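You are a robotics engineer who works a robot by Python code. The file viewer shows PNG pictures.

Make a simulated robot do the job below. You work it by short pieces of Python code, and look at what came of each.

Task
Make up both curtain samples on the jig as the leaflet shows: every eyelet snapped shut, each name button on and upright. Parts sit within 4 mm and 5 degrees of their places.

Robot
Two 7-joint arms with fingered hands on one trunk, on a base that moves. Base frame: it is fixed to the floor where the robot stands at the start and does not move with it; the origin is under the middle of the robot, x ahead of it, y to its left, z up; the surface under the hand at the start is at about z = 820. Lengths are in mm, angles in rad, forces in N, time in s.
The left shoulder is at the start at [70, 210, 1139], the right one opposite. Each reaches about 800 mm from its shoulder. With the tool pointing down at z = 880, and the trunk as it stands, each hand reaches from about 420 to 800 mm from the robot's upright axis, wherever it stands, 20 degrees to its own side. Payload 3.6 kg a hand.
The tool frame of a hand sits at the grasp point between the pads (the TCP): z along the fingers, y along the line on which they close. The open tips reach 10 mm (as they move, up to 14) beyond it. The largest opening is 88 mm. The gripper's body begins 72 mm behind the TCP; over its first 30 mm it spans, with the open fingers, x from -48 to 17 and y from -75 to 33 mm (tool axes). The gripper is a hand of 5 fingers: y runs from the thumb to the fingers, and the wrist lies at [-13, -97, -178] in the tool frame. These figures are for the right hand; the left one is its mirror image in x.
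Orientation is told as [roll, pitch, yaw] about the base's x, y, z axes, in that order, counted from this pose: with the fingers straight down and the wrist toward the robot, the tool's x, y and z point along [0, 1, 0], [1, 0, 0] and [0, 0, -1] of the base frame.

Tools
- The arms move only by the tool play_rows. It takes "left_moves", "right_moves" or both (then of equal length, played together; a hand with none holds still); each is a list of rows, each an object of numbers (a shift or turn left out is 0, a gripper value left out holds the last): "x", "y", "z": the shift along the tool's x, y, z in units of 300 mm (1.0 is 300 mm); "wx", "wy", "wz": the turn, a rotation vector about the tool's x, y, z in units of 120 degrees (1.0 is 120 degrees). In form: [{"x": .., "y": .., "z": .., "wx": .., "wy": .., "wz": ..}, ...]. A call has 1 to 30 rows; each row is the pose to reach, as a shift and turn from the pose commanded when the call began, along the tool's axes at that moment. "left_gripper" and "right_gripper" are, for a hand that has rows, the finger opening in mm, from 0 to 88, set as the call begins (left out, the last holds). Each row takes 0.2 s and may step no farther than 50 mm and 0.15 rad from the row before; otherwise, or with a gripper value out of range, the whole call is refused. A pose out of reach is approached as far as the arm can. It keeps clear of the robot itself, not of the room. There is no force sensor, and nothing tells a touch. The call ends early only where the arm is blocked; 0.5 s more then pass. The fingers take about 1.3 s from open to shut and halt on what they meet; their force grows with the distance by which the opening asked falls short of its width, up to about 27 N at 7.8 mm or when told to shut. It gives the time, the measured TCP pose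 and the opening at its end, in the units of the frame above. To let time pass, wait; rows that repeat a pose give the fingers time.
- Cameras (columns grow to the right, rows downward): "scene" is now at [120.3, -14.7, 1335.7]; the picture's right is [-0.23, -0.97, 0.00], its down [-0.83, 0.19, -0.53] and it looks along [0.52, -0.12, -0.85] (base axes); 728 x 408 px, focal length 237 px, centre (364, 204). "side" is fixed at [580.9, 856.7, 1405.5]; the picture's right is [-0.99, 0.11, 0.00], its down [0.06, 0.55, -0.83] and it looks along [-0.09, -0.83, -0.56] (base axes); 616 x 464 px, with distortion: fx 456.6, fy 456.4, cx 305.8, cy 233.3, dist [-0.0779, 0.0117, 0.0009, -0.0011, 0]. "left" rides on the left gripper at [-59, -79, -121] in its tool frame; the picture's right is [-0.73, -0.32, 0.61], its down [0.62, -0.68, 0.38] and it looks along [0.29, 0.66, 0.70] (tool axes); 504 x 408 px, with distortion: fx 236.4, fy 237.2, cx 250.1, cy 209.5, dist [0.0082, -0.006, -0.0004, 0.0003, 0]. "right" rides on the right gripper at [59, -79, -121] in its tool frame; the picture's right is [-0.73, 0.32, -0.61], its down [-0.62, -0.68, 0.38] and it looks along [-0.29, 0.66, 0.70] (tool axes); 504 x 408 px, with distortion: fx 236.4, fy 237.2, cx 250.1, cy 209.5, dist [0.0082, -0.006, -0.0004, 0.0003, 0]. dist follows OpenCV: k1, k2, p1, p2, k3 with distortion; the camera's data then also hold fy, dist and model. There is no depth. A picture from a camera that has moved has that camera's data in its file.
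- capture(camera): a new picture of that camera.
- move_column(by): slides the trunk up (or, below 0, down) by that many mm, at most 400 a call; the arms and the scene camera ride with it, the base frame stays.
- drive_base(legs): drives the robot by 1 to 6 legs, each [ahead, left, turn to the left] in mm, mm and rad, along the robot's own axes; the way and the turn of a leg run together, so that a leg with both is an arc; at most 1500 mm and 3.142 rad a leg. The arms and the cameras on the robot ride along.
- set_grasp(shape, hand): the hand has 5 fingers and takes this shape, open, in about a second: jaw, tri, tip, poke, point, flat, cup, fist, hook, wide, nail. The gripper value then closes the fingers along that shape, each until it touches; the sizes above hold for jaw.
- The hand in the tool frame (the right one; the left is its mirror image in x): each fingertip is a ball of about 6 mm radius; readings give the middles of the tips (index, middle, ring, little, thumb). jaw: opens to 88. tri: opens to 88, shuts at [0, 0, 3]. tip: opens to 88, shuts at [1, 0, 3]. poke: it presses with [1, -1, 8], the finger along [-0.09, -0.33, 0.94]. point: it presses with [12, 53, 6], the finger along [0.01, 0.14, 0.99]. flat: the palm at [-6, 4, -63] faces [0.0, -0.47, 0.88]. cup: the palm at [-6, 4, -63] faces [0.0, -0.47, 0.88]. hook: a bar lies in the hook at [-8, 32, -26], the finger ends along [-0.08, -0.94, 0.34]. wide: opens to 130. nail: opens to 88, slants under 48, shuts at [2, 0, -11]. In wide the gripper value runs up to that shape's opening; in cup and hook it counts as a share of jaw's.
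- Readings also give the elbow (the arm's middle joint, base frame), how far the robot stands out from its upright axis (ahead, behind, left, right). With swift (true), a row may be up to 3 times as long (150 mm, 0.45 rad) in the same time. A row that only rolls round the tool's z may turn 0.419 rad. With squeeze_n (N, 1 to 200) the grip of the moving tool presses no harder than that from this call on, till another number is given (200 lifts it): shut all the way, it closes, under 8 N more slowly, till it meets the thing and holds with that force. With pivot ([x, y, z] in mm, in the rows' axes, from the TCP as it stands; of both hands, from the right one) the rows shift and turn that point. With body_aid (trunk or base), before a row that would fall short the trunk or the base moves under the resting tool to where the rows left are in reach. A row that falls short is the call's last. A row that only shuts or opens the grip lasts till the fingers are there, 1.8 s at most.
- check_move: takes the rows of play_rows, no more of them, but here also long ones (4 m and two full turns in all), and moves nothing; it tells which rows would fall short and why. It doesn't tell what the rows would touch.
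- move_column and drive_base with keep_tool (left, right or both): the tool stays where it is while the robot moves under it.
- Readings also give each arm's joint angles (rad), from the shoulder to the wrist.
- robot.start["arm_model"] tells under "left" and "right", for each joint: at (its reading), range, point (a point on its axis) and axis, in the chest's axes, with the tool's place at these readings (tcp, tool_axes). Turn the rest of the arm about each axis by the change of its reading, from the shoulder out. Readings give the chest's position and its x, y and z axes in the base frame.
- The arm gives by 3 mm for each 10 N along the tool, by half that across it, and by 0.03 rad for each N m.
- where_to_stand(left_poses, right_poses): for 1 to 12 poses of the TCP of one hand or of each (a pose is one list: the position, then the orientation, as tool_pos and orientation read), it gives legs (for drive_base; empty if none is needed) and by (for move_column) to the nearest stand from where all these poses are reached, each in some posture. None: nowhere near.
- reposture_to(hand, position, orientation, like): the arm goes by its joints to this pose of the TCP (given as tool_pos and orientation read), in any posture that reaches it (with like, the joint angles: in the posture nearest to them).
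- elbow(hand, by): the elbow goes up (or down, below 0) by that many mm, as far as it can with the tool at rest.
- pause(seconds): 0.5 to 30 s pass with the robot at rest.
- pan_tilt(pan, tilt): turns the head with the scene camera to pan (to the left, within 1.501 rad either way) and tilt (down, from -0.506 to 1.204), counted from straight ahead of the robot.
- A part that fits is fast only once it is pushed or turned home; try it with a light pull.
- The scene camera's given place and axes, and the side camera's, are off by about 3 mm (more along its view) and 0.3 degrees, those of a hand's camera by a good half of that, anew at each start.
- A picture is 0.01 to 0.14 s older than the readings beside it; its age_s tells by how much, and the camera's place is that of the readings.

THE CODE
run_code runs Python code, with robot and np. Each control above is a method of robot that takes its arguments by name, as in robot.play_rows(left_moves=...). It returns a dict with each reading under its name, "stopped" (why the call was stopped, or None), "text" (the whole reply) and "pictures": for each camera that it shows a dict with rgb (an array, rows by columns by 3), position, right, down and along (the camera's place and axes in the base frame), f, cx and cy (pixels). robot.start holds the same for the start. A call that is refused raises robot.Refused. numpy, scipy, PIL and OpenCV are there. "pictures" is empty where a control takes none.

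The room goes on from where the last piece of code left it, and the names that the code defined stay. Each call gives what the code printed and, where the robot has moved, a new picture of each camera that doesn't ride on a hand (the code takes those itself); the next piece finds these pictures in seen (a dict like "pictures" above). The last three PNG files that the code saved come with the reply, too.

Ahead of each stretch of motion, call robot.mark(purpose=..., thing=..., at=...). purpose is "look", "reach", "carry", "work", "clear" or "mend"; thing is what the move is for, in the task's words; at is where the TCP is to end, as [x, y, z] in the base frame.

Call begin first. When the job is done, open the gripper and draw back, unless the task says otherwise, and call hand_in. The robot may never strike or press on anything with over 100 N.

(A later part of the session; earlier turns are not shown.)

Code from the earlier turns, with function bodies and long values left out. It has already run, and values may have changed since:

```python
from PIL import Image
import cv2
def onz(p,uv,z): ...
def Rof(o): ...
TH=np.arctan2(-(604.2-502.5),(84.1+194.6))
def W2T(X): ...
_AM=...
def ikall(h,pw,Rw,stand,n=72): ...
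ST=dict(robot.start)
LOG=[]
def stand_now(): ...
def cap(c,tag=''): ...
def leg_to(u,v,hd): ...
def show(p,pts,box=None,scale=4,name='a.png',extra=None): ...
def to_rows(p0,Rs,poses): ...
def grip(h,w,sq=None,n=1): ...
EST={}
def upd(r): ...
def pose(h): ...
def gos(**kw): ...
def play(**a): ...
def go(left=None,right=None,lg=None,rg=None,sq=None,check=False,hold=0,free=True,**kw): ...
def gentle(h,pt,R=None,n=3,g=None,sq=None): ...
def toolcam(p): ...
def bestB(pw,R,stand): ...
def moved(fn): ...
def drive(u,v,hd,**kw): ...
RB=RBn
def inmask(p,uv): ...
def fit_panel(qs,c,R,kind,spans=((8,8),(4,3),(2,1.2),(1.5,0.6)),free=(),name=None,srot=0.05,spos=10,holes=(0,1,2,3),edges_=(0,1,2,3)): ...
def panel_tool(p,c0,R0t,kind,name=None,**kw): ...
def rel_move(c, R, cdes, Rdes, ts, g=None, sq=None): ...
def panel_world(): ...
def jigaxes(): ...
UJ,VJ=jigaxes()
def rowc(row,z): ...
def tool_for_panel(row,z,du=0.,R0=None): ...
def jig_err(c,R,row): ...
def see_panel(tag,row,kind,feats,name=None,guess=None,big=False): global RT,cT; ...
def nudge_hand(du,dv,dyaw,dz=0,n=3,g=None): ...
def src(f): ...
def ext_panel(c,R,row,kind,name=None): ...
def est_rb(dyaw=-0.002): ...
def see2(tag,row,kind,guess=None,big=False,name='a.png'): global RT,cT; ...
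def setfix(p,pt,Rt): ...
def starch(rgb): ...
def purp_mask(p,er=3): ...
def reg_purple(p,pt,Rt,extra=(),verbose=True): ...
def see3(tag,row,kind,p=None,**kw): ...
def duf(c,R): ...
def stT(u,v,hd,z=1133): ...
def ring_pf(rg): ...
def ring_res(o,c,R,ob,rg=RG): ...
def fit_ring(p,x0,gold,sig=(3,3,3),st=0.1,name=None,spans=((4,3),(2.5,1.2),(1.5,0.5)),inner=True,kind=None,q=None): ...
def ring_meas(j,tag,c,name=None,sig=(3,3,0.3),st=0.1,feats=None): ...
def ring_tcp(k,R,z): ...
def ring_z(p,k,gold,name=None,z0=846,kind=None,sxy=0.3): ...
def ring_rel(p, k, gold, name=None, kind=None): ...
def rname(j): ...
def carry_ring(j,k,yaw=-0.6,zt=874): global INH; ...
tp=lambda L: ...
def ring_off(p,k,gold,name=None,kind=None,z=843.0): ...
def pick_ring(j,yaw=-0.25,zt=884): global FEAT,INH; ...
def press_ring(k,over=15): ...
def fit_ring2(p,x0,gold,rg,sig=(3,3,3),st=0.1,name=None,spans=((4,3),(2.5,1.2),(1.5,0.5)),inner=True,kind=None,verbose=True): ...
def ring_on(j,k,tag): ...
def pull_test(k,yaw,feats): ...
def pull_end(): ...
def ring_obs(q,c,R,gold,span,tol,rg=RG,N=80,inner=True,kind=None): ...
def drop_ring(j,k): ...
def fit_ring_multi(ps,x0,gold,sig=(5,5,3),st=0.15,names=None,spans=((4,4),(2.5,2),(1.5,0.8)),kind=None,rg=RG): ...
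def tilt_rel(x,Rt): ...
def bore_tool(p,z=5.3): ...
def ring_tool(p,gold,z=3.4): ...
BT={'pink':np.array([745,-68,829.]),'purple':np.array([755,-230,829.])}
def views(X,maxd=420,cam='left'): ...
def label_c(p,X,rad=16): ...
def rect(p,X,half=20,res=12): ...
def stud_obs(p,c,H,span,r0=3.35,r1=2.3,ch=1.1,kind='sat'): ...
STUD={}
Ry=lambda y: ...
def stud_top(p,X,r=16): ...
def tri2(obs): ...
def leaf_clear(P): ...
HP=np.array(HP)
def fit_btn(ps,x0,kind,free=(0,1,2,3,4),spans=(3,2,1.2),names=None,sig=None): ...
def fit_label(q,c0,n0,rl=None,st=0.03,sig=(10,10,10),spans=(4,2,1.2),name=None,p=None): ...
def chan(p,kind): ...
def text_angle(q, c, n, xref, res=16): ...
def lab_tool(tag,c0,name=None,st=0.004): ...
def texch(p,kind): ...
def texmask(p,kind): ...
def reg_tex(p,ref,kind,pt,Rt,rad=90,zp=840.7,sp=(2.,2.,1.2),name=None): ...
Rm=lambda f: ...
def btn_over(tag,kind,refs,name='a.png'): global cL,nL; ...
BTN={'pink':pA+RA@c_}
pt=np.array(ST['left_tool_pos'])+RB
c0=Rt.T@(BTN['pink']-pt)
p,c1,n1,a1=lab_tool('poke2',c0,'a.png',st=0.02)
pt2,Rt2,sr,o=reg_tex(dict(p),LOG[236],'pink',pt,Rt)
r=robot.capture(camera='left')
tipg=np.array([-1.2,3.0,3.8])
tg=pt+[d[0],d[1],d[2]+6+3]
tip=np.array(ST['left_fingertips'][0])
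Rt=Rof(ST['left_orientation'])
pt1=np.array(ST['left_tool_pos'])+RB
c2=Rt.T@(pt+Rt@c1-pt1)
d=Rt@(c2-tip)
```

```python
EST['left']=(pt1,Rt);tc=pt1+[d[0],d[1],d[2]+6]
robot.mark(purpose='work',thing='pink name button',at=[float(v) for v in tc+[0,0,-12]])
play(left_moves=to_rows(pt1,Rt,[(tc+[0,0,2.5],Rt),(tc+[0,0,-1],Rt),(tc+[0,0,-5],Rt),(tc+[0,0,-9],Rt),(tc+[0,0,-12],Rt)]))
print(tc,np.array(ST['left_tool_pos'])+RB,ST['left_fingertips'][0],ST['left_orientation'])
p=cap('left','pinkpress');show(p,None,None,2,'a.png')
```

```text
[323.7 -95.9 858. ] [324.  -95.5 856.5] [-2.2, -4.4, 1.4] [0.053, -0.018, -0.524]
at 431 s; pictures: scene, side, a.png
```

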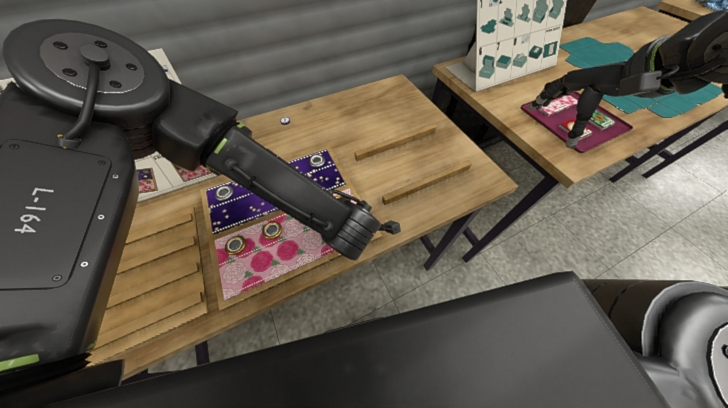

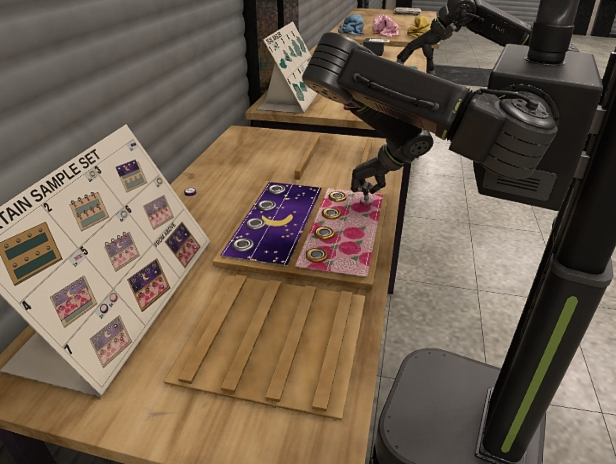

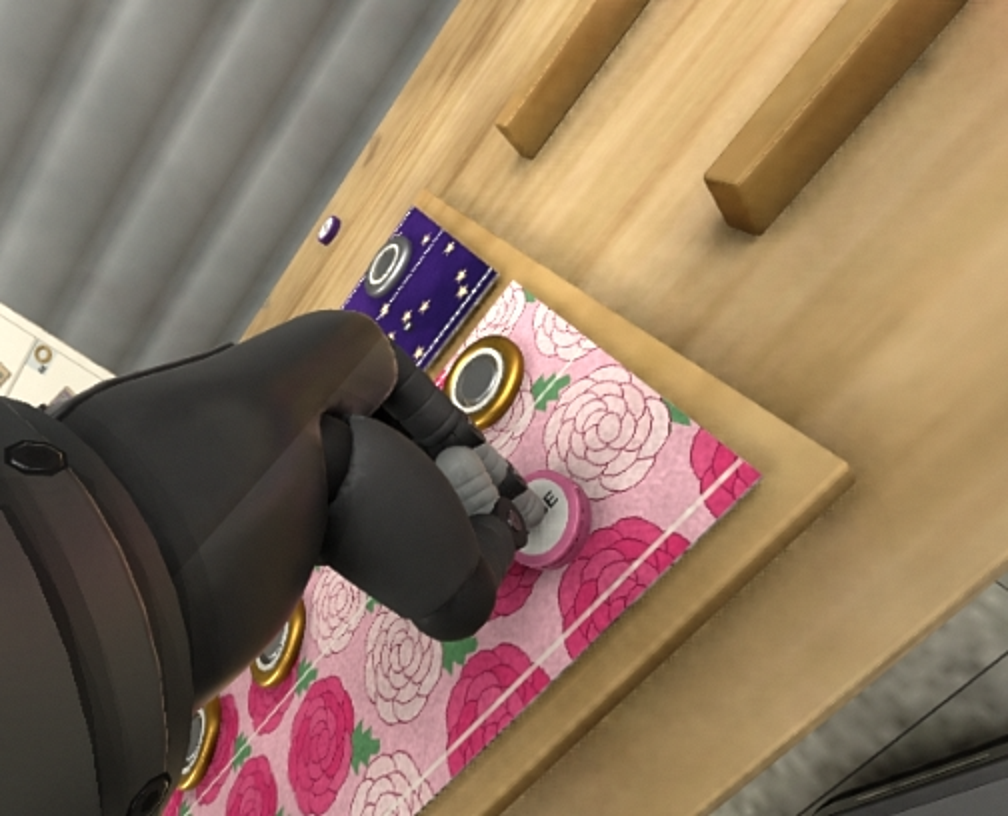

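```python
play(left_moves=to_rows(tc+[0,0,-12],Rt,[(tc+[0,0,-15],Rt)]))
print(np.array(ST['left_tool_pos'])+RB,ST['left_fingertips'][0])
tg=np.r_[BTN['pink'][:2],0]-np.r_[(Rt@[-0.9,0,-11.5])[:2],0]+[0,0,874]
robot.mark(purpose='clear',thing='pink name button',at=[float(v) for v in tg])
EST['left']=(tc+[0,0,-15],Rt)
gos(left=[(tc+[0,0,4],Rt),(tg,Rt)],vmax=20)
upd(robot.set_grasp(shape='nail',hand='left'))
Rt=Rof(ST['left_orientation']);pt=np.array(ST['left_tool_pos'])+RB
p,c1,n1,a1=lab_tool('pinkafter',Rt.T@(BTN['pink']-pt),'a.png',st=0.02)
for r_ in (239,236):
    pt2,Rt2,sr,o=reg_tex(dict(p),LOG[r_],'pink',pt,Rt);print(W2T(pt2+Rt2@c1),np.degrees(text_angle(toolcam(p),c1,n1,Rt2.T@-VJ)[:2]))
```

```text
[324.2 -95.7 856.8] [-3.3, -4.3, 0.9]
  [259 pinkafter] label in tool [-1.2  0.3 24.2] n 90 tilt [0.  0.2] text 0.5 1.4 w 79.4 z read 872.0 tips [[0.2, 44.8, 2.4], [0.8, -48.1, 1.7]]
  reg n 2775 corr 0.77 dx [-2.  -1.7  1.2  0.5  0.7  0.1] ref stud [333.5  18.4] stud in tool [-1.1  1.2 31.6]
[332.5  18.  851. ] [0.5 1.4]
  reg n 1800 corr 0.98 dx [-0.4 -1.3 -0.2  0.1 -0.3 -1.1] ref stud [334.   18.6] stud in tool [-1.8  0.5 30.1]
[333.8  18.9 849.6] [0.5 1.3]
at 434 s; pictures: scene, side, a.png
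```

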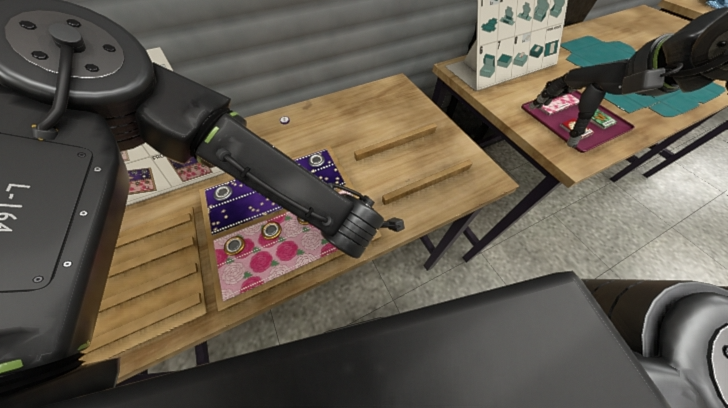

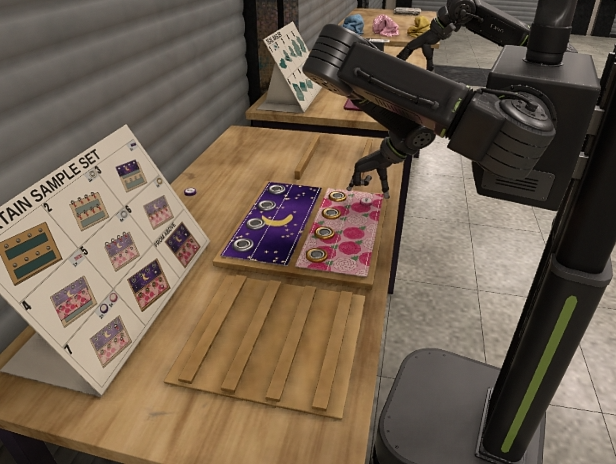

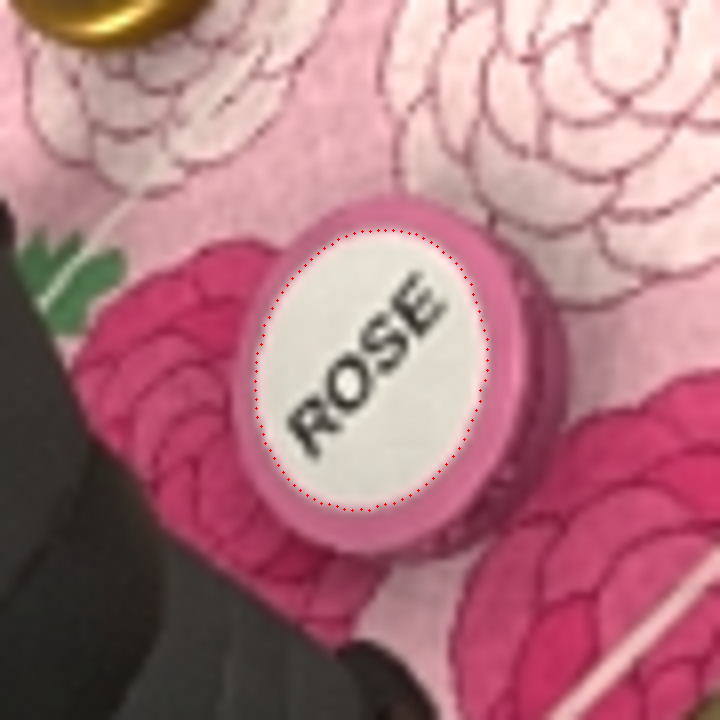

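```python
EST['left']=(pt,Rt);tg=pt+Rt@(c1-np.array([-0.9,0,-10.8]))
robot.mark(purpose='reach',thing='pink name button',at=[float(v) for v in tg])
gos(left=[(tg+[0,0,14],Rt),(tg,Rt)],lg=42,vmax=12)
p_a,ca,na,aa_=lab_tool('pull0',np.array([-0.9,0,-10.8]),None,st=0.02)
print(tg,np.array(ST['left_tool_pos'])+RB)
```

```text
[260 pull0] label in tool [ -1.2   0.2 -10.3] n 87 tilt [-0.2 -0.3] text -0.9 1.2 w 45.8 z read 837.3 tips [[0.4, 27.9, -9.7], [0.1, -28.8, -11.3]]
[321.4 -94.1 839. ] [320.7 -94.4 839.3]
at 436 s; pictures: scene, side
```

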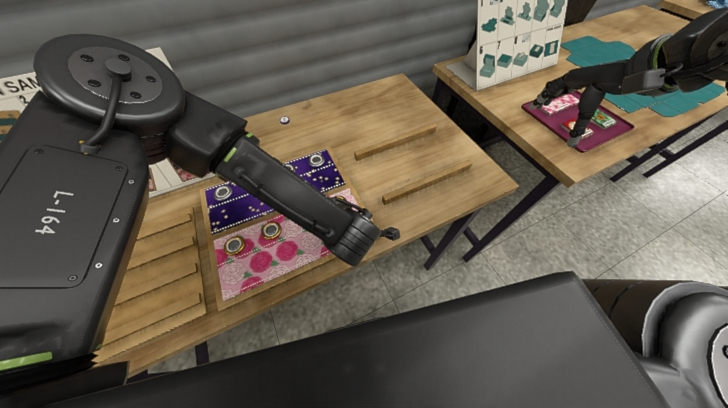

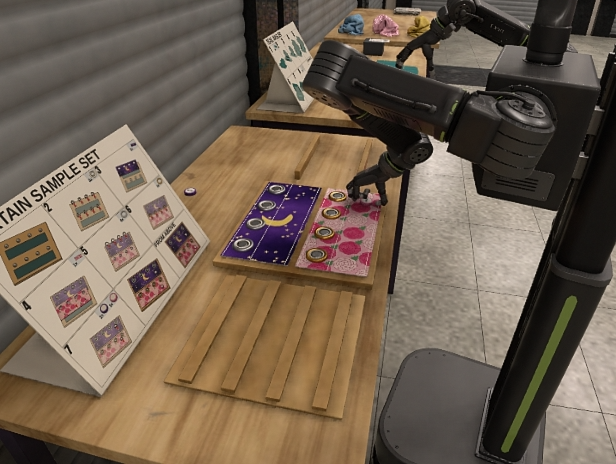

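```python
robot.mark(purpose='work',thing='pink name button',at=[float(v) for v in tg+[0,0,5.5]])
grip('left',22,sq=4)
p_b,cb,nb,ab=lab_tool('pull1',ca,None,st=0.02)
pp,RR=pose('left');gentle('left',pp+[0,0,5.5],n=2)
p_c,cc_,nc,ac=lab_tool('pull2',cb,None,st=0.1)
def two(pa,pb,box,z,name):
    ims=[cv2.resize(q['rgb'][box[1]:box[3],box[0]:box[2]],None,fx=z,fy=z,interpolation=cv2.INTER_CUBIC) for q in (pa,pb)]
    Image.fromarray(np.hstack(ims)).save(name)
two(p_b,p_c,(190,120,430,350),3,'a.png')
```

```text
[261 pull1] label in tool [ -1.6   0.5 -10.5] n 83 tilt [-0.2 -0.5] text -0.1 1.3 w 27.3 z read 837.2 tips [[-2.6, 20.1, -11.0], [-0.2, -20.8, -12.0]]
  [262 pull2] label in tool [-1.6  0.6 -9.6] n 82 tilt [ 1.3 -0.7] text 0.4 1.0 w 27.2 z read 841.8 tips [[-2.0, 19.7, -10.7], [-0.2, -20.8, -12.0]]
at 438 s; pictures: scene, side, a.png
```

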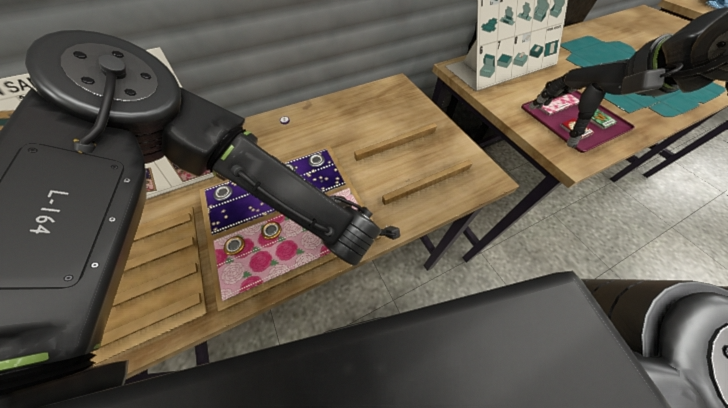

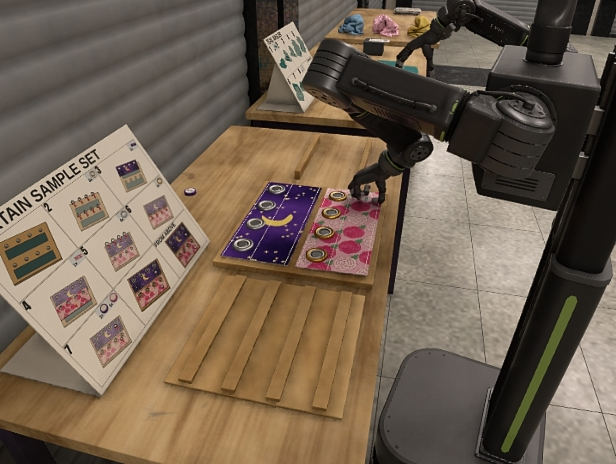

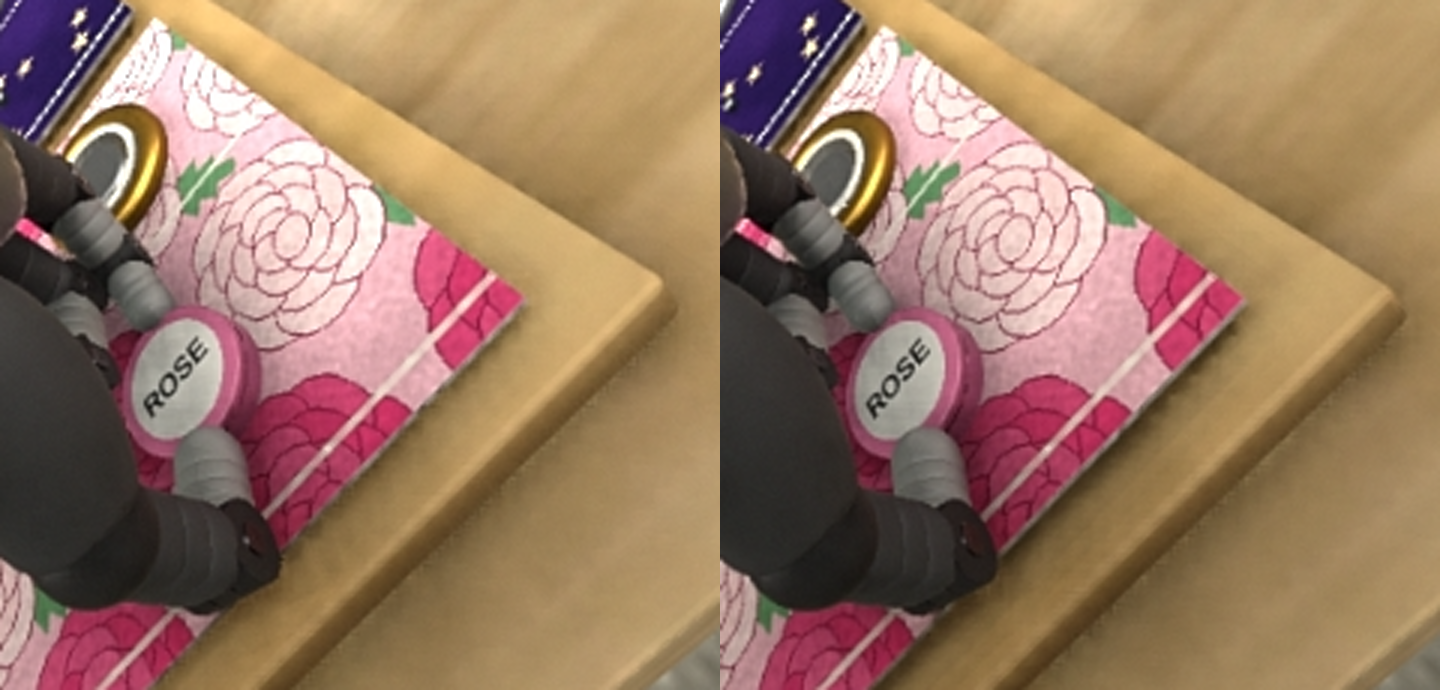

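```python
robot.mark(purpose='clear',thing='pink name button',at=[float(v) for v in pp])
p1_,R1_=pose('left');gentle('left',p1_-[0,0,5.0],n=2)
grip('left',44,n=2)
p_d,cd,nd,ad=lab_tool('pull3',cb,None,st=0.1)
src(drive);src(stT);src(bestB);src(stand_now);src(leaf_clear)
print(stand_now(),BT,STUD)
```

```text
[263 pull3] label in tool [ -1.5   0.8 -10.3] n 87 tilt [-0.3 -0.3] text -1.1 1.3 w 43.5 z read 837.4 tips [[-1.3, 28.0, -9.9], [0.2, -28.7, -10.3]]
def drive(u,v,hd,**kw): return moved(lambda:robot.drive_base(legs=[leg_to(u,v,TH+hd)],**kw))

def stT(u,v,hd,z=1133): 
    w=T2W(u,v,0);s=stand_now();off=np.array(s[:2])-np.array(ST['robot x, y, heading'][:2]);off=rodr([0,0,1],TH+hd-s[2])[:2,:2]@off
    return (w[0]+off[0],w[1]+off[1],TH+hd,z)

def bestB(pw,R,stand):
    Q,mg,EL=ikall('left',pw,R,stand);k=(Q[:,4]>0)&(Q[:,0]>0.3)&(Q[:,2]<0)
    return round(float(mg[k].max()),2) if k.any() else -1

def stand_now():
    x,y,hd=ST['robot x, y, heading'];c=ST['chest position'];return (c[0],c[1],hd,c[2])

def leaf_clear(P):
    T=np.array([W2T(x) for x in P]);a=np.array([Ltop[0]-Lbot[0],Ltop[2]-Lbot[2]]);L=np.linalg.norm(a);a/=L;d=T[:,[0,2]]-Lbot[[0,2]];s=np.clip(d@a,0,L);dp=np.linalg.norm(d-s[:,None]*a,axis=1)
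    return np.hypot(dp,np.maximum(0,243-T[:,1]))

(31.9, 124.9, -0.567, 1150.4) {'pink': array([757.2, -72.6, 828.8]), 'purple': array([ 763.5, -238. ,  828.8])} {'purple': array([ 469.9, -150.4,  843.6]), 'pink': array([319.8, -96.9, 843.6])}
at 440 s; pictures: scene, side
```

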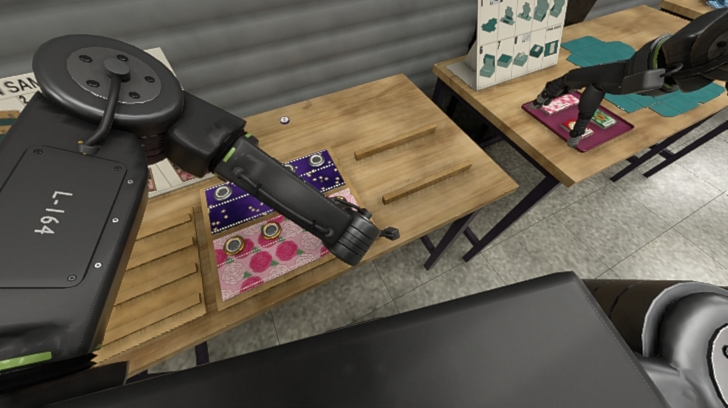

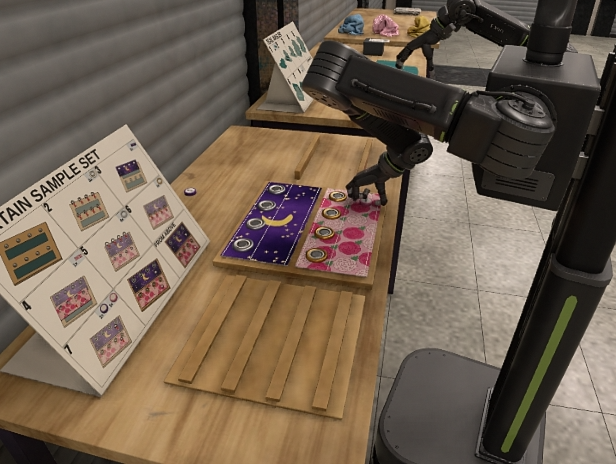

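```python
seen_st=[]
for q in LOG:
    s=q.get('st',{}).get('robot x, y, heading')
    if s is None: continue
    t=W2T(np.r_[s[:2],0]);k=(round(t[0]/10)*10,round(t[1]/10)*10,round(s[2]-TH,1))
    if not seen_st or seen_st[-1]!=k: seen_st.append(k)
print(seen_st)
print({k:v for k,v in ST.items() if 'stand' in k or 'out' in k})
Pb_=np.r_[BT['purple'][:2],817.];Ps_=np.r_[STUD['purple'][:2],838.]
import itertools,time
t0=time.time()
for st_ in [(80,160,-0.5),(60,160,-0.6),(60,130,-0.45),(40,130,-0.45),(60,100,-0.4),(80,130,-0.45)]:
    S=stT(*st_,1140)
    print(st_,[(y,bestB(Pb_,Ry(y),S),bestB(Ps_,Ry(y+1.78),S)) for y in (-1.5,-1.4,-1.3)],round(time.time()-t0,1))
```

```text
[(0, 0, np.float64(0.3)), (-30, 80, np.float64(0.0)), (-10, 240, np.float64(-0.0)), (-90, 50, np.float64(-0.6)), (-30, 80, np.float64(0.0)), (-20, 130, np.float64(-0.2))]
{'stands out': [445.0, 267.0, 271.0, 579.0], "left joints allow a turn about the tool's z of": [4.014, -1.047], "right joints allow a turn about the tool's z of": [1.745, -0.175], 'left hand out of reach, approached as far as the arm can': 'row 9 (row 9: joint 1, 2 at its end (1 is at the shoulder); short by 30.0 mm and 0.0 rad)'}
(80, 160, -0.5) [(-1.5, -1, 0.15), (-1.4, 0.4, 0.14), (-1.3, 0.58, 0.12)] 0.0
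(60, 160, -0.6) [(-1.5, -1, 0.1), (-1.4, 0.38, 0.11), (-1.3, 0.57, 0.12)] 0.0
(60, 130, -0.45) [(-1.5, -1, 0.14), (-1.4, -1, 0.14), (-1.3, -1, 0.13)] 0.0
(40, 130, -0.45) [(-1.5, -1, 0.12), (-1.4, -1, 0.13), (-1.3, -1, 0.14)] 0.0
(60, 100, -0.4) [(-1.5, -1, 0.13), (-1.4, -1, 0.14), (-1.3, -1, 0.14)] 0.0
(80, 130, -0.45) [(-1.5, -1, 0.15), (-1.4, 0.37, 0.13), (-1.3, 0.56, 0.12)] 0.0
at 440 s; pictures: none, as the robot has not moved
```

```python
ps=cap('scene','legs');pd=cap('side','legs')
im=Image.fromarray(ps['rgb']).resize((1456,816),Image.BICUBIC);im.save('a.png')
s0=robot.start['pictures']['scene'];Image.fromarray(s0['rgb']).resize((1456,816),Image.BICUBIC).save('b.png')
Image.fromarray(pd['rgb'][150:464,300:616]).resize((948,942),Image.BICUBIC).save('c.png')
for uv in [(200,345),(203,368),(428,268),(455,222)]:
    print(uv,[np.round(W2T(onz(ps,np.array([uv],float),z)[0])) for z in (0,400,780)])
for uv in [(400,372),(378,420),(440,352),(505,360)]:
    print('side',uv,[np.round(W2T(onz(pd,np.array([uv],float),z)[0])) for z in (200,300,400)])
print('table edge',[np.round(W2T(onz(pd,np.array([uv],float),820)[0])) for uv in [(380,380),(395,250),(370,460)]])
```

```text
(200, 345) [array([476., 795.,   0.]), array([363., 584., 400.]), array([256., 384., 780.])]
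(203, 368) [array([372., 792.,   0.]), array([290., 583., 400.]), array([213., 383., 780.])]
(428, 268) [array([ 306., -420.,    0.]), array([ 244., -269.,  400.]), array([ 185., -126.,  780.])]
(455, 222) [array([ 479., -742.,    0.]), array([ 365., -496.,  400.]), array([ 258., -261.,  780.])]
side (400, 372) [array([181., -25., 200.]), array([187.,  61., 300.]), array([193., 146., 400.])]
side (378, 420) [array([232., 171., 200.]), array([233., 240., 300.]), array([235., 309., 400.])]
side (440, 352) [array([  52., -142.,  200.]), array([ 68., -47., 300.]), array([ 85.,  48., 400.])]
side (505, 360) [array([-168., -154.,  200.]), array([-133.,  -58.,  300.]), array([-98.,  38., 400.])]
table edge [array([247., 527., 820.]), array([252., 170., 820.]), array([246., 663., 820.])]
at 440 s; pictures: a.png, b.png, c.png
```

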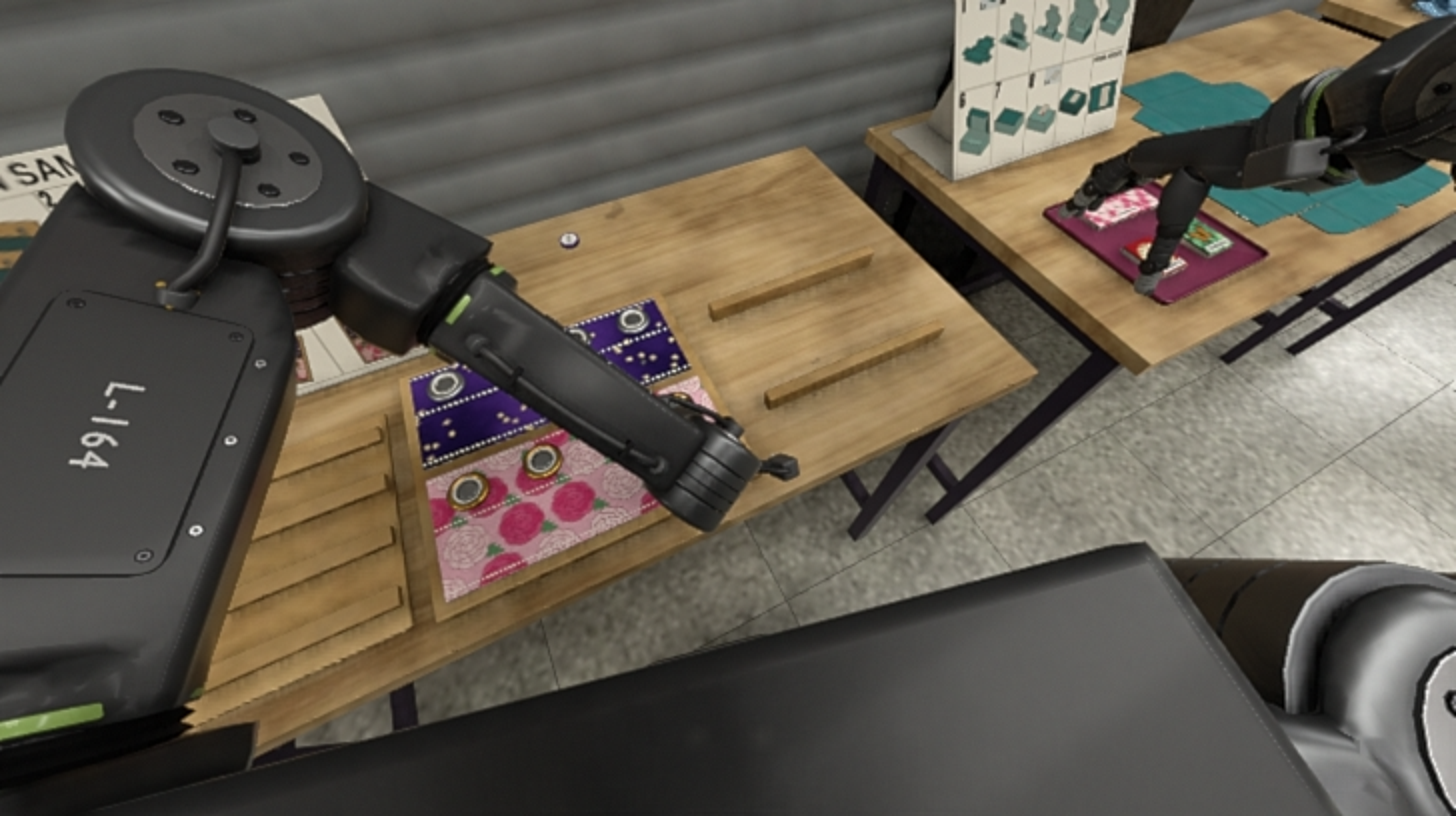

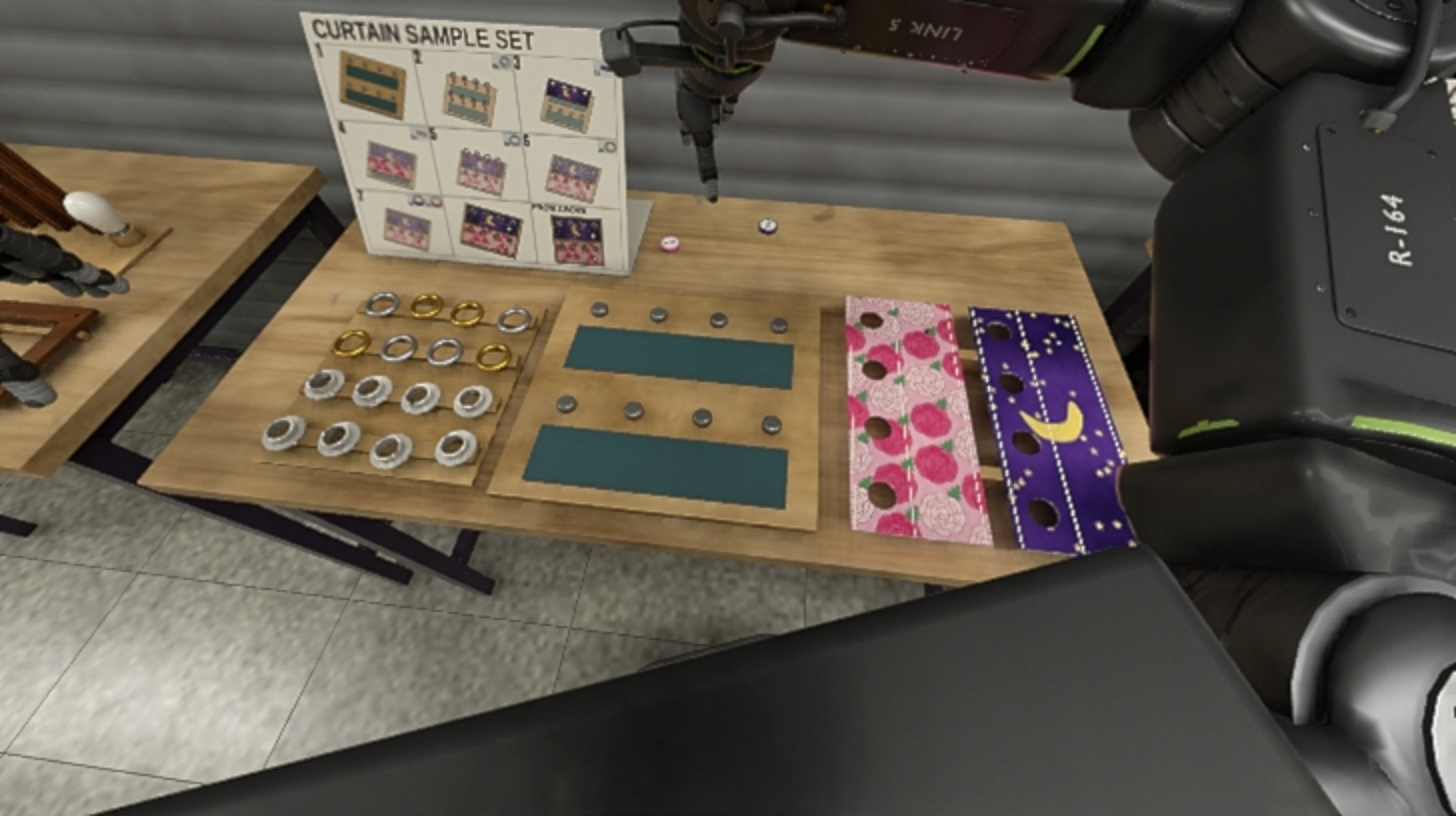

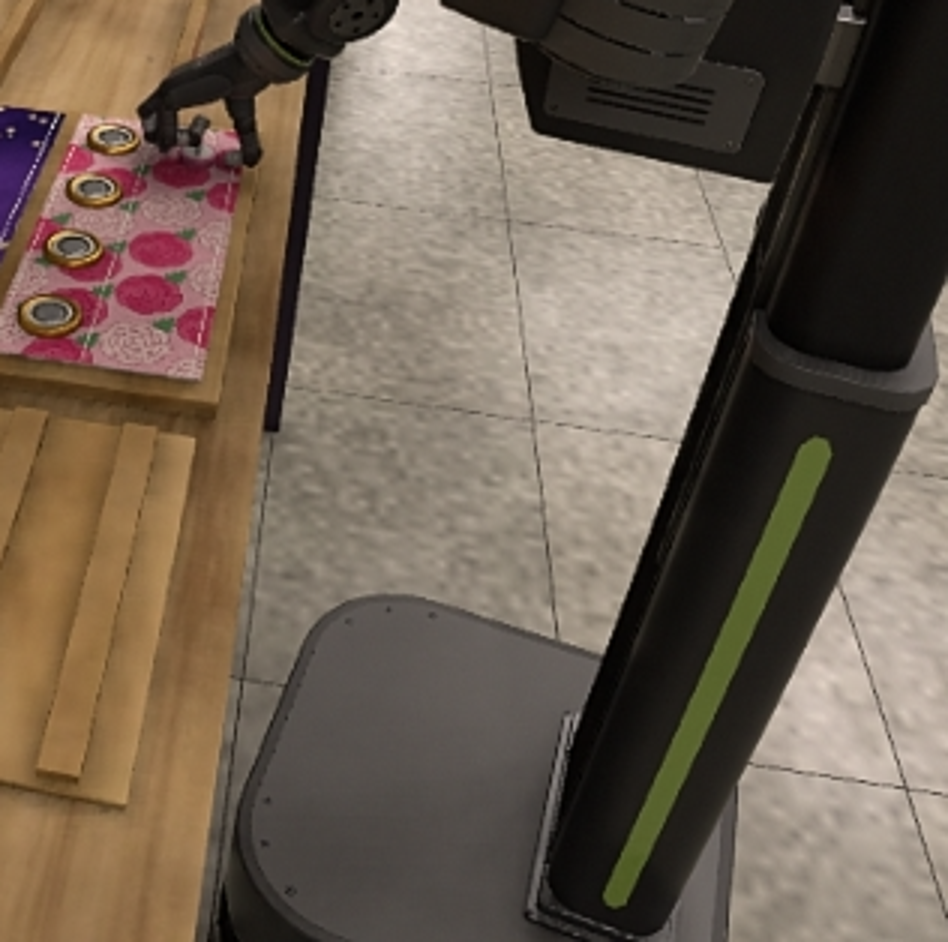

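```python
t0=time.time();res=[]
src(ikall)
for u_,v_,hd_,z_ in itertools.product((40,60,80,100),(40,100,160,220),(-0.8,-0.6,-0.4,-0.2,0),(1100,1150,1200)):
    S=stT(u_,v_,hd_,z_)
    for y in (-1.7,-1.55,-1.4,-1.25,-1.1):
        a=bestB(Pb_,Ry(y),S)
        if a<0.1: continue
        b=bestB(Ps_,Ry(y+1.78),S)
        res.append((min(a,b),a,b,u_,v_,hd_,z_,y))
res.sort(reverse=True)
for r_ in res[:25]: print(r_)
print(time.time()-t0)
print(ST['left_joints'] if 'left_joints' in ST else [k for k in ST])
```

```text
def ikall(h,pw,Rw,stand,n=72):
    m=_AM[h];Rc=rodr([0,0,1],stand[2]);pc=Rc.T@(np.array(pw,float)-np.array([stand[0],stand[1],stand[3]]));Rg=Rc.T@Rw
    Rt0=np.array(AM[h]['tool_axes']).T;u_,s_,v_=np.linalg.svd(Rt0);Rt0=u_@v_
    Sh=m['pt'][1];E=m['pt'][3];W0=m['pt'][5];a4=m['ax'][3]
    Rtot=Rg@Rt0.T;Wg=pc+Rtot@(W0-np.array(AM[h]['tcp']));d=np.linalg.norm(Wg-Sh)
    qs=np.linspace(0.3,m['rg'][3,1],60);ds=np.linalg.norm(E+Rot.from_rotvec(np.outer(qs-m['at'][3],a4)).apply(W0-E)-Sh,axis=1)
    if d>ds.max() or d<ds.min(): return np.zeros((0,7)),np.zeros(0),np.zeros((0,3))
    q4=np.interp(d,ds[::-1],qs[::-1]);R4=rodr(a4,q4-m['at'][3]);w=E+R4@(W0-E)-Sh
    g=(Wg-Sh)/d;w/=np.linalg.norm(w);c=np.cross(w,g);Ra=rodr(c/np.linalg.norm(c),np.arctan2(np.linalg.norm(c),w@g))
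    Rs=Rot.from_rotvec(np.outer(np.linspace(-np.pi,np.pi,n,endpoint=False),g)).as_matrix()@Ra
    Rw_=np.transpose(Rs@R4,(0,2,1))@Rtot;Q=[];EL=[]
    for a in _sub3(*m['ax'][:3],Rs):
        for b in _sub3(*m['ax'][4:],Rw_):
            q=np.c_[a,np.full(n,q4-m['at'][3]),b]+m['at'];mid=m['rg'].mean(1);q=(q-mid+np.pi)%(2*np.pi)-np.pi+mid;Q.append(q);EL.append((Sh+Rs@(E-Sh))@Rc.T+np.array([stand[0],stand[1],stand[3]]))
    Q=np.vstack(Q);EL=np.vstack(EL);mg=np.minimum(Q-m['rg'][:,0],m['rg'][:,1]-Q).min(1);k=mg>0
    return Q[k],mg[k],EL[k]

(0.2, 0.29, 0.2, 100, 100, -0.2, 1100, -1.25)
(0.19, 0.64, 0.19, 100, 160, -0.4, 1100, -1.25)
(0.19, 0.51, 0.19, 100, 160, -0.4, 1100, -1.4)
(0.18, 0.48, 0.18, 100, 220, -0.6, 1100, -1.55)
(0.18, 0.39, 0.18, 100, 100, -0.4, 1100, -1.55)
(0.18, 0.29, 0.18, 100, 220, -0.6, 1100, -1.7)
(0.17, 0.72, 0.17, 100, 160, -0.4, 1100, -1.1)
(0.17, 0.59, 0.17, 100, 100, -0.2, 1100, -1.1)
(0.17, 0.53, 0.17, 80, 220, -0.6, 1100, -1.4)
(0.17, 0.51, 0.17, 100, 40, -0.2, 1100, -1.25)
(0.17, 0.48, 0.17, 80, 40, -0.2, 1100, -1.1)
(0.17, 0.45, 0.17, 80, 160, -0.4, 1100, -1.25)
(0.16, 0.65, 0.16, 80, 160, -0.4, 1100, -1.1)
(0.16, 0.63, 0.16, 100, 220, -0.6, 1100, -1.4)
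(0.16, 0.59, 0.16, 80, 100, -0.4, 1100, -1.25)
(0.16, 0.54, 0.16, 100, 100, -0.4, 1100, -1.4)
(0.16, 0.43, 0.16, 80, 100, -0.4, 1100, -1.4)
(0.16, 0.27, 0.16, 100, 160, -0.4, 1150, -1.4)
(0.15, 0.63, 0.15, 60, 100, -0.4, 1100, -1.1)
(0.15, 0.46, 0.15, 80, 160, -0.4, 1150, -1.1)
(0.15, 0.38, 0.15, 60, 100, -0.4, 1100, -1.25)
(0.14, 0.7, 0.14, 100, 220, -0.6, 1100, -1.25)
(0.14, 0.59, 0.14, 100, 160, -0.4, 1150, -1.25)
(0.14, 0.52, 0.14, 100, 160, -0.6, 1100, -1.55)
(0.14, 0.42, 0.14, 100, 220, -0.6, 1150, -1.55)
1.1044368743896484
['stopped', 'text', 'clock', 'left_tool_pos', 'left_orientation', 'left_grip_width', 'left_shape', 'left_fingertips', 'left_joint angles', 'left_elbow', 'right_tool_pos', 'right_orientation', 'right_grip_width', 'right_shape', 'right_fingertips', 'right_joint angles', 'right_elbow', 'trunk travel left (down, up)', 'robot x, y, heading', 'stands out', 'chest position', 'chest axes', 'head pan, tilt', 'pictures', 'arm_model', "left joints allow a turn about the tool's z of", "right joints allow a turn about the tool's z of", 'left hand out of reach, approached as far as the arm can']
at 440 s; pictures: none, as the robot has not moved
```

```python
def showQ(pw,R,S):
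    Q,mg,EL=ikall('left',pw,R,S);k=np.where((Q[:,4]>0)&(Q[:,0]>0.3)&(Q[:,2]<0))[0]
    if not len(k): print('none');return
    i=k[np.argmax(mg[k])];print(np.round(Q[i],2).tolist(),round(mg[i],2),'elbow',np.round(W2T(EL[i])),'n',len(k))
print(_AM['left']['rg'].T.tolist(),ST['left_joint angles'])
for st_,y in [((80,160,-0.4,1130),-1.2),((80,160,-0.4,1100),-1.25),((70,160,-0.45,1140),-1.2),((70,200,-0.5,1130),-1.3)]:
    S=stT(*st_);print(st_,y);showQ(Pb_,Ry(y),S);showQ(Pb_+[0,0,40],Ry(y),S);showQ(Ps_,Ry(y+1.78),S);showQ(Ps_+[0,0,35],Ry(y+1.78),S)
    P=Pb_+HP@Ry(y).T;print(' leaf',leaf_clear(P).min(),'max u',max(W2T(x)[0] for x in P))
print(HP)
print(ST['right_tool_pos'],ST['right_elbow'],W2T(np.array(ST['right_tool_pos'])))
```

```text
[[-1.15192, -0.40143, -2.56563, 0.03491, -2.86234, -1.41372, -3.00197], [2.96706, 2.56563, 2.56563, 2.51327, 2.86234, 1.41372, 3.00197]] [1.78, -0.044, -2.203, 2.143, 0.911, -1.417, 2.402]
(80, 160, -0.4, 1130) -1.2
[1.2, 0.22, -0.88, 0.43, 1.35, -1.0, -0.84] 0.4 elbow [ 513.  255. 1040.] n 27
[1.46, 0.34, -1.78, 0.6, 2.16, -0.83, -0.77] 0.56 elbow [ 530.  282. 1093.] n 27
[2.03, -0.17, -2.41, 1.84, 1.63, -1.21, 2.8] 0.15 elbow [ 454.  152. 1245.] n 6
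[2.16, -0.18, -2.4, 1.88, 1.73, -1.18, 2.74] 0.16 elbow [ 438.  157. 1279.] n 7
 leaf 87.7932375112864 max u 859.8238974632268
(80, 160, -0.4, 1100) -1.25
[1.34, 0.3, -1.38, 0.48, 1.83, -0.96, -0.85] 0.45 elbow [ 524.  268. 1039.] n 26
[1.55, 0.34, -1.91, 0.6, 2.33, -0.87, -0.84] 0.53 elbow [ 532.  280. 1086.] n 27
[2.1, -0.12, -2.36, 1.9, 1.62, -1.25, 2.74] 0.17 elbow [ 455.  168. 1235.] n 7
[2.22, -0.12, -2.35, 1.93, 1.73, -1.22, 2.68] 0.2 elbow [ 438.  175. 1268.] n 8
 leaf 87.83043390794325 max u 858.5206904222048
(70, 160, -0.45, 1140) -1.2
[1.15, 0.21, -0.47, 0.38, 1.01, -1.06, -0.93] 0.34 elbow [ 507.  238. 1043.] n 26
[1.41, 0.4, -1.64, 0.58, 2.05, -0.86, -0.78] 0.54 elbow [ 527.  277. 1091.] n 26
[1.99, -0.1, -2.44, 1.86, 1.58, -1.22, 2.82] 0.13 elbow [ 461.  149. 1246.] n 5
[2.07, -0.06, -2.38, 1.9, 1.62, -1.27, 2.78] 0.15 elbow [ 459.  164. 1269.] n 6
 leaf 87.7932375112864 max u 859.8238974632268
(70, 200, -0.5, 1130) -1.3
none
[1.27, 0.19, -0.45, 0.3, 1.01, -1.14, -0.98] 0.27 elbow [ 517.  248. 1068.] n 26
[1.97, -0.08, -2.38, 1.8, 1.55, -1.27, 2.73] 0.14 elbow [ 465.  174. 1231.] n 5
[2.09, -0.08, -2.38, 1.84, 1.64, -1.25, 2.69] 0.17 elbow [ 452.  179. 1265.] n 6
 leaf 88.3627808900774 max u 857.0681625734812
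[[ -17.   -75.   -72. ]
 [ -17.   -75.   -87. ]
 [ -17.   -75.  -102. ]
 [ -17.   -65.2  -72. ]
 [ -17.   -65.2  -87. ]
 [ -17.   -65.2 -102. ]
 [ -17.   -55.4  -72. ]
 [ -17.   -55.4  -87. ]
 [ -17.   -55.4 -102. ]
 [ -17.   -45.5  -72. ]
 [ -17.   -45.5  -87. ]
 [ -17.   -45.5 -102. ]
 [ -17.   -35.7  -72. ]
 [ -17.   -35.7  -87. ]
 [ -17.   -35.7 -102. ]
 [ -17.   -25.9  -72. ]
 [ -17.   -25.9  -87. ]
 [ -17.   -25.9 -102. ]
 [ -17.   -16.1  -72. ]
 [ -17.   -16.1  -87. ]
 [ -17.   -16.1 -102. ]
 [ -17.    -6.3  -72. ]
 [ -17.    -6.3  -87. ]
 [ -17.    -6.3 -102. ]
 [ -17.     3.5  -72. ]
 [ -17.     3.5  -87. ]
 [ -17.     3.5 -102. ]
 [ -17.    13.4  -72. ]
 [ -17.    13.4  -87. ]
 [ -17.    13.4 -102. ]
 [ -17.    23.2  -72. ]
 [ -17.    23.2  -87. ]
 [ -17.    23.2 -102. ]
 [ -17.    33.   -72. ]
 [ -17.    33.   -87. ]
 [ -17.    33.  -102. ]
 [  48.   -75.   -72. ]
 [  48.   -75.   -87. ]
 [  48.   -75.  -102. ]
 [  48.   -65.2  -72. ]
 [  48.   -65.2  -87. ]
 [  48.   -65.2 -102. ]
 [  48.   -55.4  -72. ]
 [  48.   -55.4  -87. ]
 [  48.   -55.4 -102. ]
 [  48.   -45.5  -72. ]
 [  48.   -45.5  -87. ]
 [  48.   -45.5 -102. ]
 [  48.   -35.7  -72. ]
 [  48.   -35.7  -87. ]
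 [  48.   -35.7 -102. ]
 [  48.   -25.9  -72. ]
 [  48.   -25.9  -87. ]
 [  48.   -25.9 -102. ]
 [  48.   -16.1  -72. ]
 [  48.   -16.1  -87. ]
 [  48.   -16.1 -102. ]
 [  48.    -6.3  -72. ]
 [  48.    -6.3  -87. ]
 [  48.    -6.3 -102. ]
 [  48.     3.5  -72. ]
 [  48.     3.5  -87. ]
 [  48.     3.5 -102. ]
 [  48.    13.4  -72. ]
 [  48.    13.4  -87. ]
 [  48.    13.4 -102. ]
 [  48.    23.2  -72. ]
 [  48.    23.2  -87. ]
 [  48.    23.2 -102. ]
 [  48.    33.   -72. ]
 [  48.    33.   -87. ]
 [  48.    33.  -102. ]
 [  48.   -15.   -45. ]
 [  48.   -15.   -60. ]
 [  48.    -5.   -45. ]
 [  48.    -5.   -60. ]
 [  48.     5.   -45. ]
 [  48.     5.   -60. ]
 [  48.    15.   -45. ]
 [  48.    15.   -60. ]
 [  48.    25.   -45. ]
 [  48.    25.   -60. ]
 [  48.    35.   -45. ]
 [  48.    35.   -60. ]
 [  48.    45.   -45. ]
 [  48.    45.   -60. ]
 [  51.   -30.  -105. ]
 [  47.7  -18.6 -115.4]
 [  38.4   -9.1 -123.9]
 [  24.7   -3.3 -129.2]
 [   9.    -2.  -130.3]
 [  -6.    -5.6 -127. ]
 [ -17.7  -13.5 -120. ]
 [ -24.2  -24.2 -110.3]
 [ -24.2  -35.8  -99.7]
 [ -17.7  -46.5  -90. ]
 [  -6.   -54.4  -83. ]
 [   9.   -58.   -79.7]
 [  24.7  -56.7  -80.8]
 [  38.4  -50.9  -86.1]
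 [  47.7  -41.4  -94.6]
 [  51.   -30.  -105. ]
 [  51.   -39.6 -115.4]
 [  47.7  -28.1 -125.8]
 [  38.4  -18.7 -134.3]
 [  24.7  -12.8 -139.6]
 [   9.   -11.6 -140.7]
 [  -6.   -15.2 -137.5]
 [ -17.7  -23.  -130.4]
 [ -24.2  -33.7 -120.7]
 [ -24.2  -45.4 -110.1]
 [ -17.7  -56.1 -100.5]
 [  -6.   -63.9  -93.4]
 [   9.   -67.5  -90.1]
 [  24.7  -66.3  -91.2]
 [  38.4  -60.5  -96.5]
 [  47.7  -51.  -105.1]
 [  51.   -39.6 -115.4]
 [  51.   -49.1 -125.9]
 [  47.7  -37.7 -136.2]
 [  38.4  -28.2 -144.8]
 [  24.7  -22.4 -150.1]
 [   9.   -21.2 -151.2]
 [  -6.   -24.8 -147.9]
 [ -17.7  -32.6 -140.8]
 [ -24.2  -43.3 -131.2]
 [ -24.2  -55.  -120.6]
 [ -17.7  -65.7 -110.9]
 [  -6.   -73.5 -103.8]
 [   9.   -77.1 -100.5]
 [  24.7  -75.9 -101.6]
 [  38.4  -70.  -106.9]
 [  47.7  -60.6 -115.5]
 [  51.   -49.1 -125.9]
 [  51.   -58.7 -136.3]
 [  47.7  -47.3 -146.6]
 [  38.4  -37.8 -155.2]
 [  24.7  -32.  -160.5]
 [   9.   -30.7 -161.6]
 [  -6.   -34.4 -158.3]
 [ -17.7  -42.2 -151.3]
 [ -24.2  -52.9 -141.6]
 [ -24.2  -64.6 -131. ]
 [ -17.7  -75.2 -121.3]
 [  -6.   -83.1 -114.2]
 [   9.   -86.7 -111. ]
 [  24.7  -85.5 -112.1]
 [  38.4  -79.6 -117.4]
 [  47.7  -70.2 -125.9]
 [  51.   -58.7 -136.3]
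 [  51.   -68.3 -146.7]
 [  47.7  -56.8 -157.1]
 [  38.4  -47.4 -165.6]
 [  24.7  -41.5 -170.9]
 [   9.   -40.3 -172. ]
 [  -6.   -43.9 -168.8]
 [ -17.7  -51.8 -161.7]
 [ -24.2  -62.4 -152. ]
 [ -24.2  -74.1 -141.4]
 [ -17.7  -84.8 -131.7]
 [  -6.   -92.6 -124.7]
 [   9.   -96.3 -121.4]
 [  24.7  -95.  -122.5]
 [  38.4  -89.2 -127.8]
 [  47.7  -79.7 -136.4]
 [  51.   -68.3 -146.7]
 [  51.   -77.9 -157.1]
 [  47.7  -66.4 -167.5]
 [  38.4  -57.  -176.1]
 [  24.7  -51.1 -181.4]
 [   9.   -49.9 -182.5]
 [  -6.   -53.5 -179.2]
 [ -17.7  -61.3 -172.1]
 [ -24.2  -72.  -162.4]
 [ -24.2  -83.7 -151.8]
 [ -17.7  -94.4 -142.2]
 [  -6.  -102.2 -135.1]
 [   9.  -105.8 -131.8]
 [  24.7 -104.6 -132.9]
 [  38.4  -98.8 -138.2]
 [  47.7  -89.3 -146.8]
 [  51.   -77.9 -157.1]
 [  51.   -87.4 -167.6]
 [  47.7  -76.  -177.9]
 [  38.4  -66.5 -186.5]
 [  24.7  -60.7 -191.8]
 [   9.   -59.5 -192.9]
 [  -6.   -63.1 -189.6]
 [ -17.7  -70.9 -182.5]
 [ -24.2  -81.6 -172.9]
 [ -24.2  -93.3 -162.3]
 [ -17.7 -104.  -152.6]
 [  -6.  -111.8 -145.5]
 [   9.  -115.4 -142.3]
 [  24.7 -114.2 -143.4]
 [  38.4 -108.3 -148.7]
 [  47.7  -98.9 -157.2]
 [  51.   -87.4 -167.6]
 [  51.   -97.  -178. ]
 [  47.7  -85.6 -188.4]
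 [  38.4  -76.1 -196.9]
 [  24.7  -70.3 -202.2]
 [   9.   -69.  -203.3]
 [  -6.   -72.6 -200. ]
 [ -17.7  -80.5 -193. ]
 [ -24.2  -91.2 -183.3]
 [ -24.2 -102.8 -172.7]
 [ -17.7 -113.5 -163. ]
 [  -6.  -121.4 -156. ]
 [   9.  -125.  -152.7]
 [  24.7 -123.7 -153.8]
 [  38.4 -117.9 -159.1]
 [  47.7 -108.4 -167.6]
 [  51.   -97.  -178. ]]
[118.6, -417.3, 1075.3] [-232.3, -314.3, 1137.9] [ 254.5 -351.4 1075.3]
at 440 s; pictures: none, as the robot has not moved
```

```python
for st_ in [(90,140,-0.4),(90,130,-0.42),(95,150,-0.45)]:
  for z_ in (1130,1150):
    S=stT(*st_,z_);print(st_,z_,[(y,bestB(Pb_,Ry(y),S),bestB(Ps_,Ry(y+1.78),S)) for y in (-1.5,-1.4,-1.3,-1.2)])
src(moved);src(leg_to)
pA,RA=pose('left')
tg=pA+UJ*45+[0,0,65]
print(go(left=[(pA+[0,0,25],RA),(tg,Ry(-0.3))],vmax=35,check=True)['text'])
```

```text
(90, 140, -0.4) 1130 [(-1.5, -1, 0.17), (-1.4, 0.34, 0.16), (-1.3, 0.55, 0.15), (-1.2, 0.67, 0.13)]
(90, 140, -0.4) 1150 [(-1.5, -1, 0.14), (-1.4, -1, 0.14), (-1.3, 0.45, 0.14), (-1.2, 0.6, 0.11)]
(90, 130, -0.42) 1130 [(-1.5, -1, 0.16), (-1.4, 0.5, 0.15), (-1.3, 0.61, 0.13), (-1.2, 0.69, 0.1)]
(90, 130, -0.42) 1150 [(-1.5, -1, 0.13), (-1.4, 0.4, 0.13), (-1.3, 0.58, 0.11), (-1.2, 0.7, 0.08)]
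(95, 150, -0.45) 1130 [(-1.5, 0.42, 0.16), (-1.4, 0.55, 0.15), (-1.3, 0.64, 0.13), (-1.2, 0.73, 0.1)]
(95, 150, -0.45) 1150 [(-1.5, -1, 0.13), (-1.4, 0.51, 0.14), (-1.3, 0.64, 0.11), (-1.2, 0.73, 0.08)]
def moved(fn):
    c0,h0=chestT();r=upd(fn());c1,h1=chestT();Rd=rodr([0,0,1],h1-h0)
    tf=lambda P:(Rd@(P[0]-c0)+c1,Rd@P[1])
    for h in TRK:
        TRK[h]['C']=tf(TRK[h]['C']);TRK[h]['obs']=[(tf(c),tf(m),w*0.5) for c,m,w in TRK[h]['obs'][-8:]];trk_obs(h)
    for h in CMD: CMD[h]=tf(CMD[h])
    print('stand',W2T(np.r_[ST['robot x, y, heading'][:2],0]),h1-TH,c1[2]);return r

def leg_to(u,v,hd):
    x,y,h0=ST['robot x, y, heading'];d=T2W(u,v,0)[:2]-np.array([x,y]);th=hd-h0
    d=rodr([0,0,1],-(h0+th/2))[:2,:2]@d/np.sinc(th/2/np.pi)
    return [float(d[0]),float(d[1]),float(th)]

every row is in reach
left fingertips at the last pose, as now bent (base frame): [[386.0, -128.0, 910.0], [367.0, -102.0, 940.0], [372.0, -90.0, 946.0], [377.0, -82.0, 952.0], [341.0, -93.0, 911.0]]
at 440 s; pictures: scene, side
```

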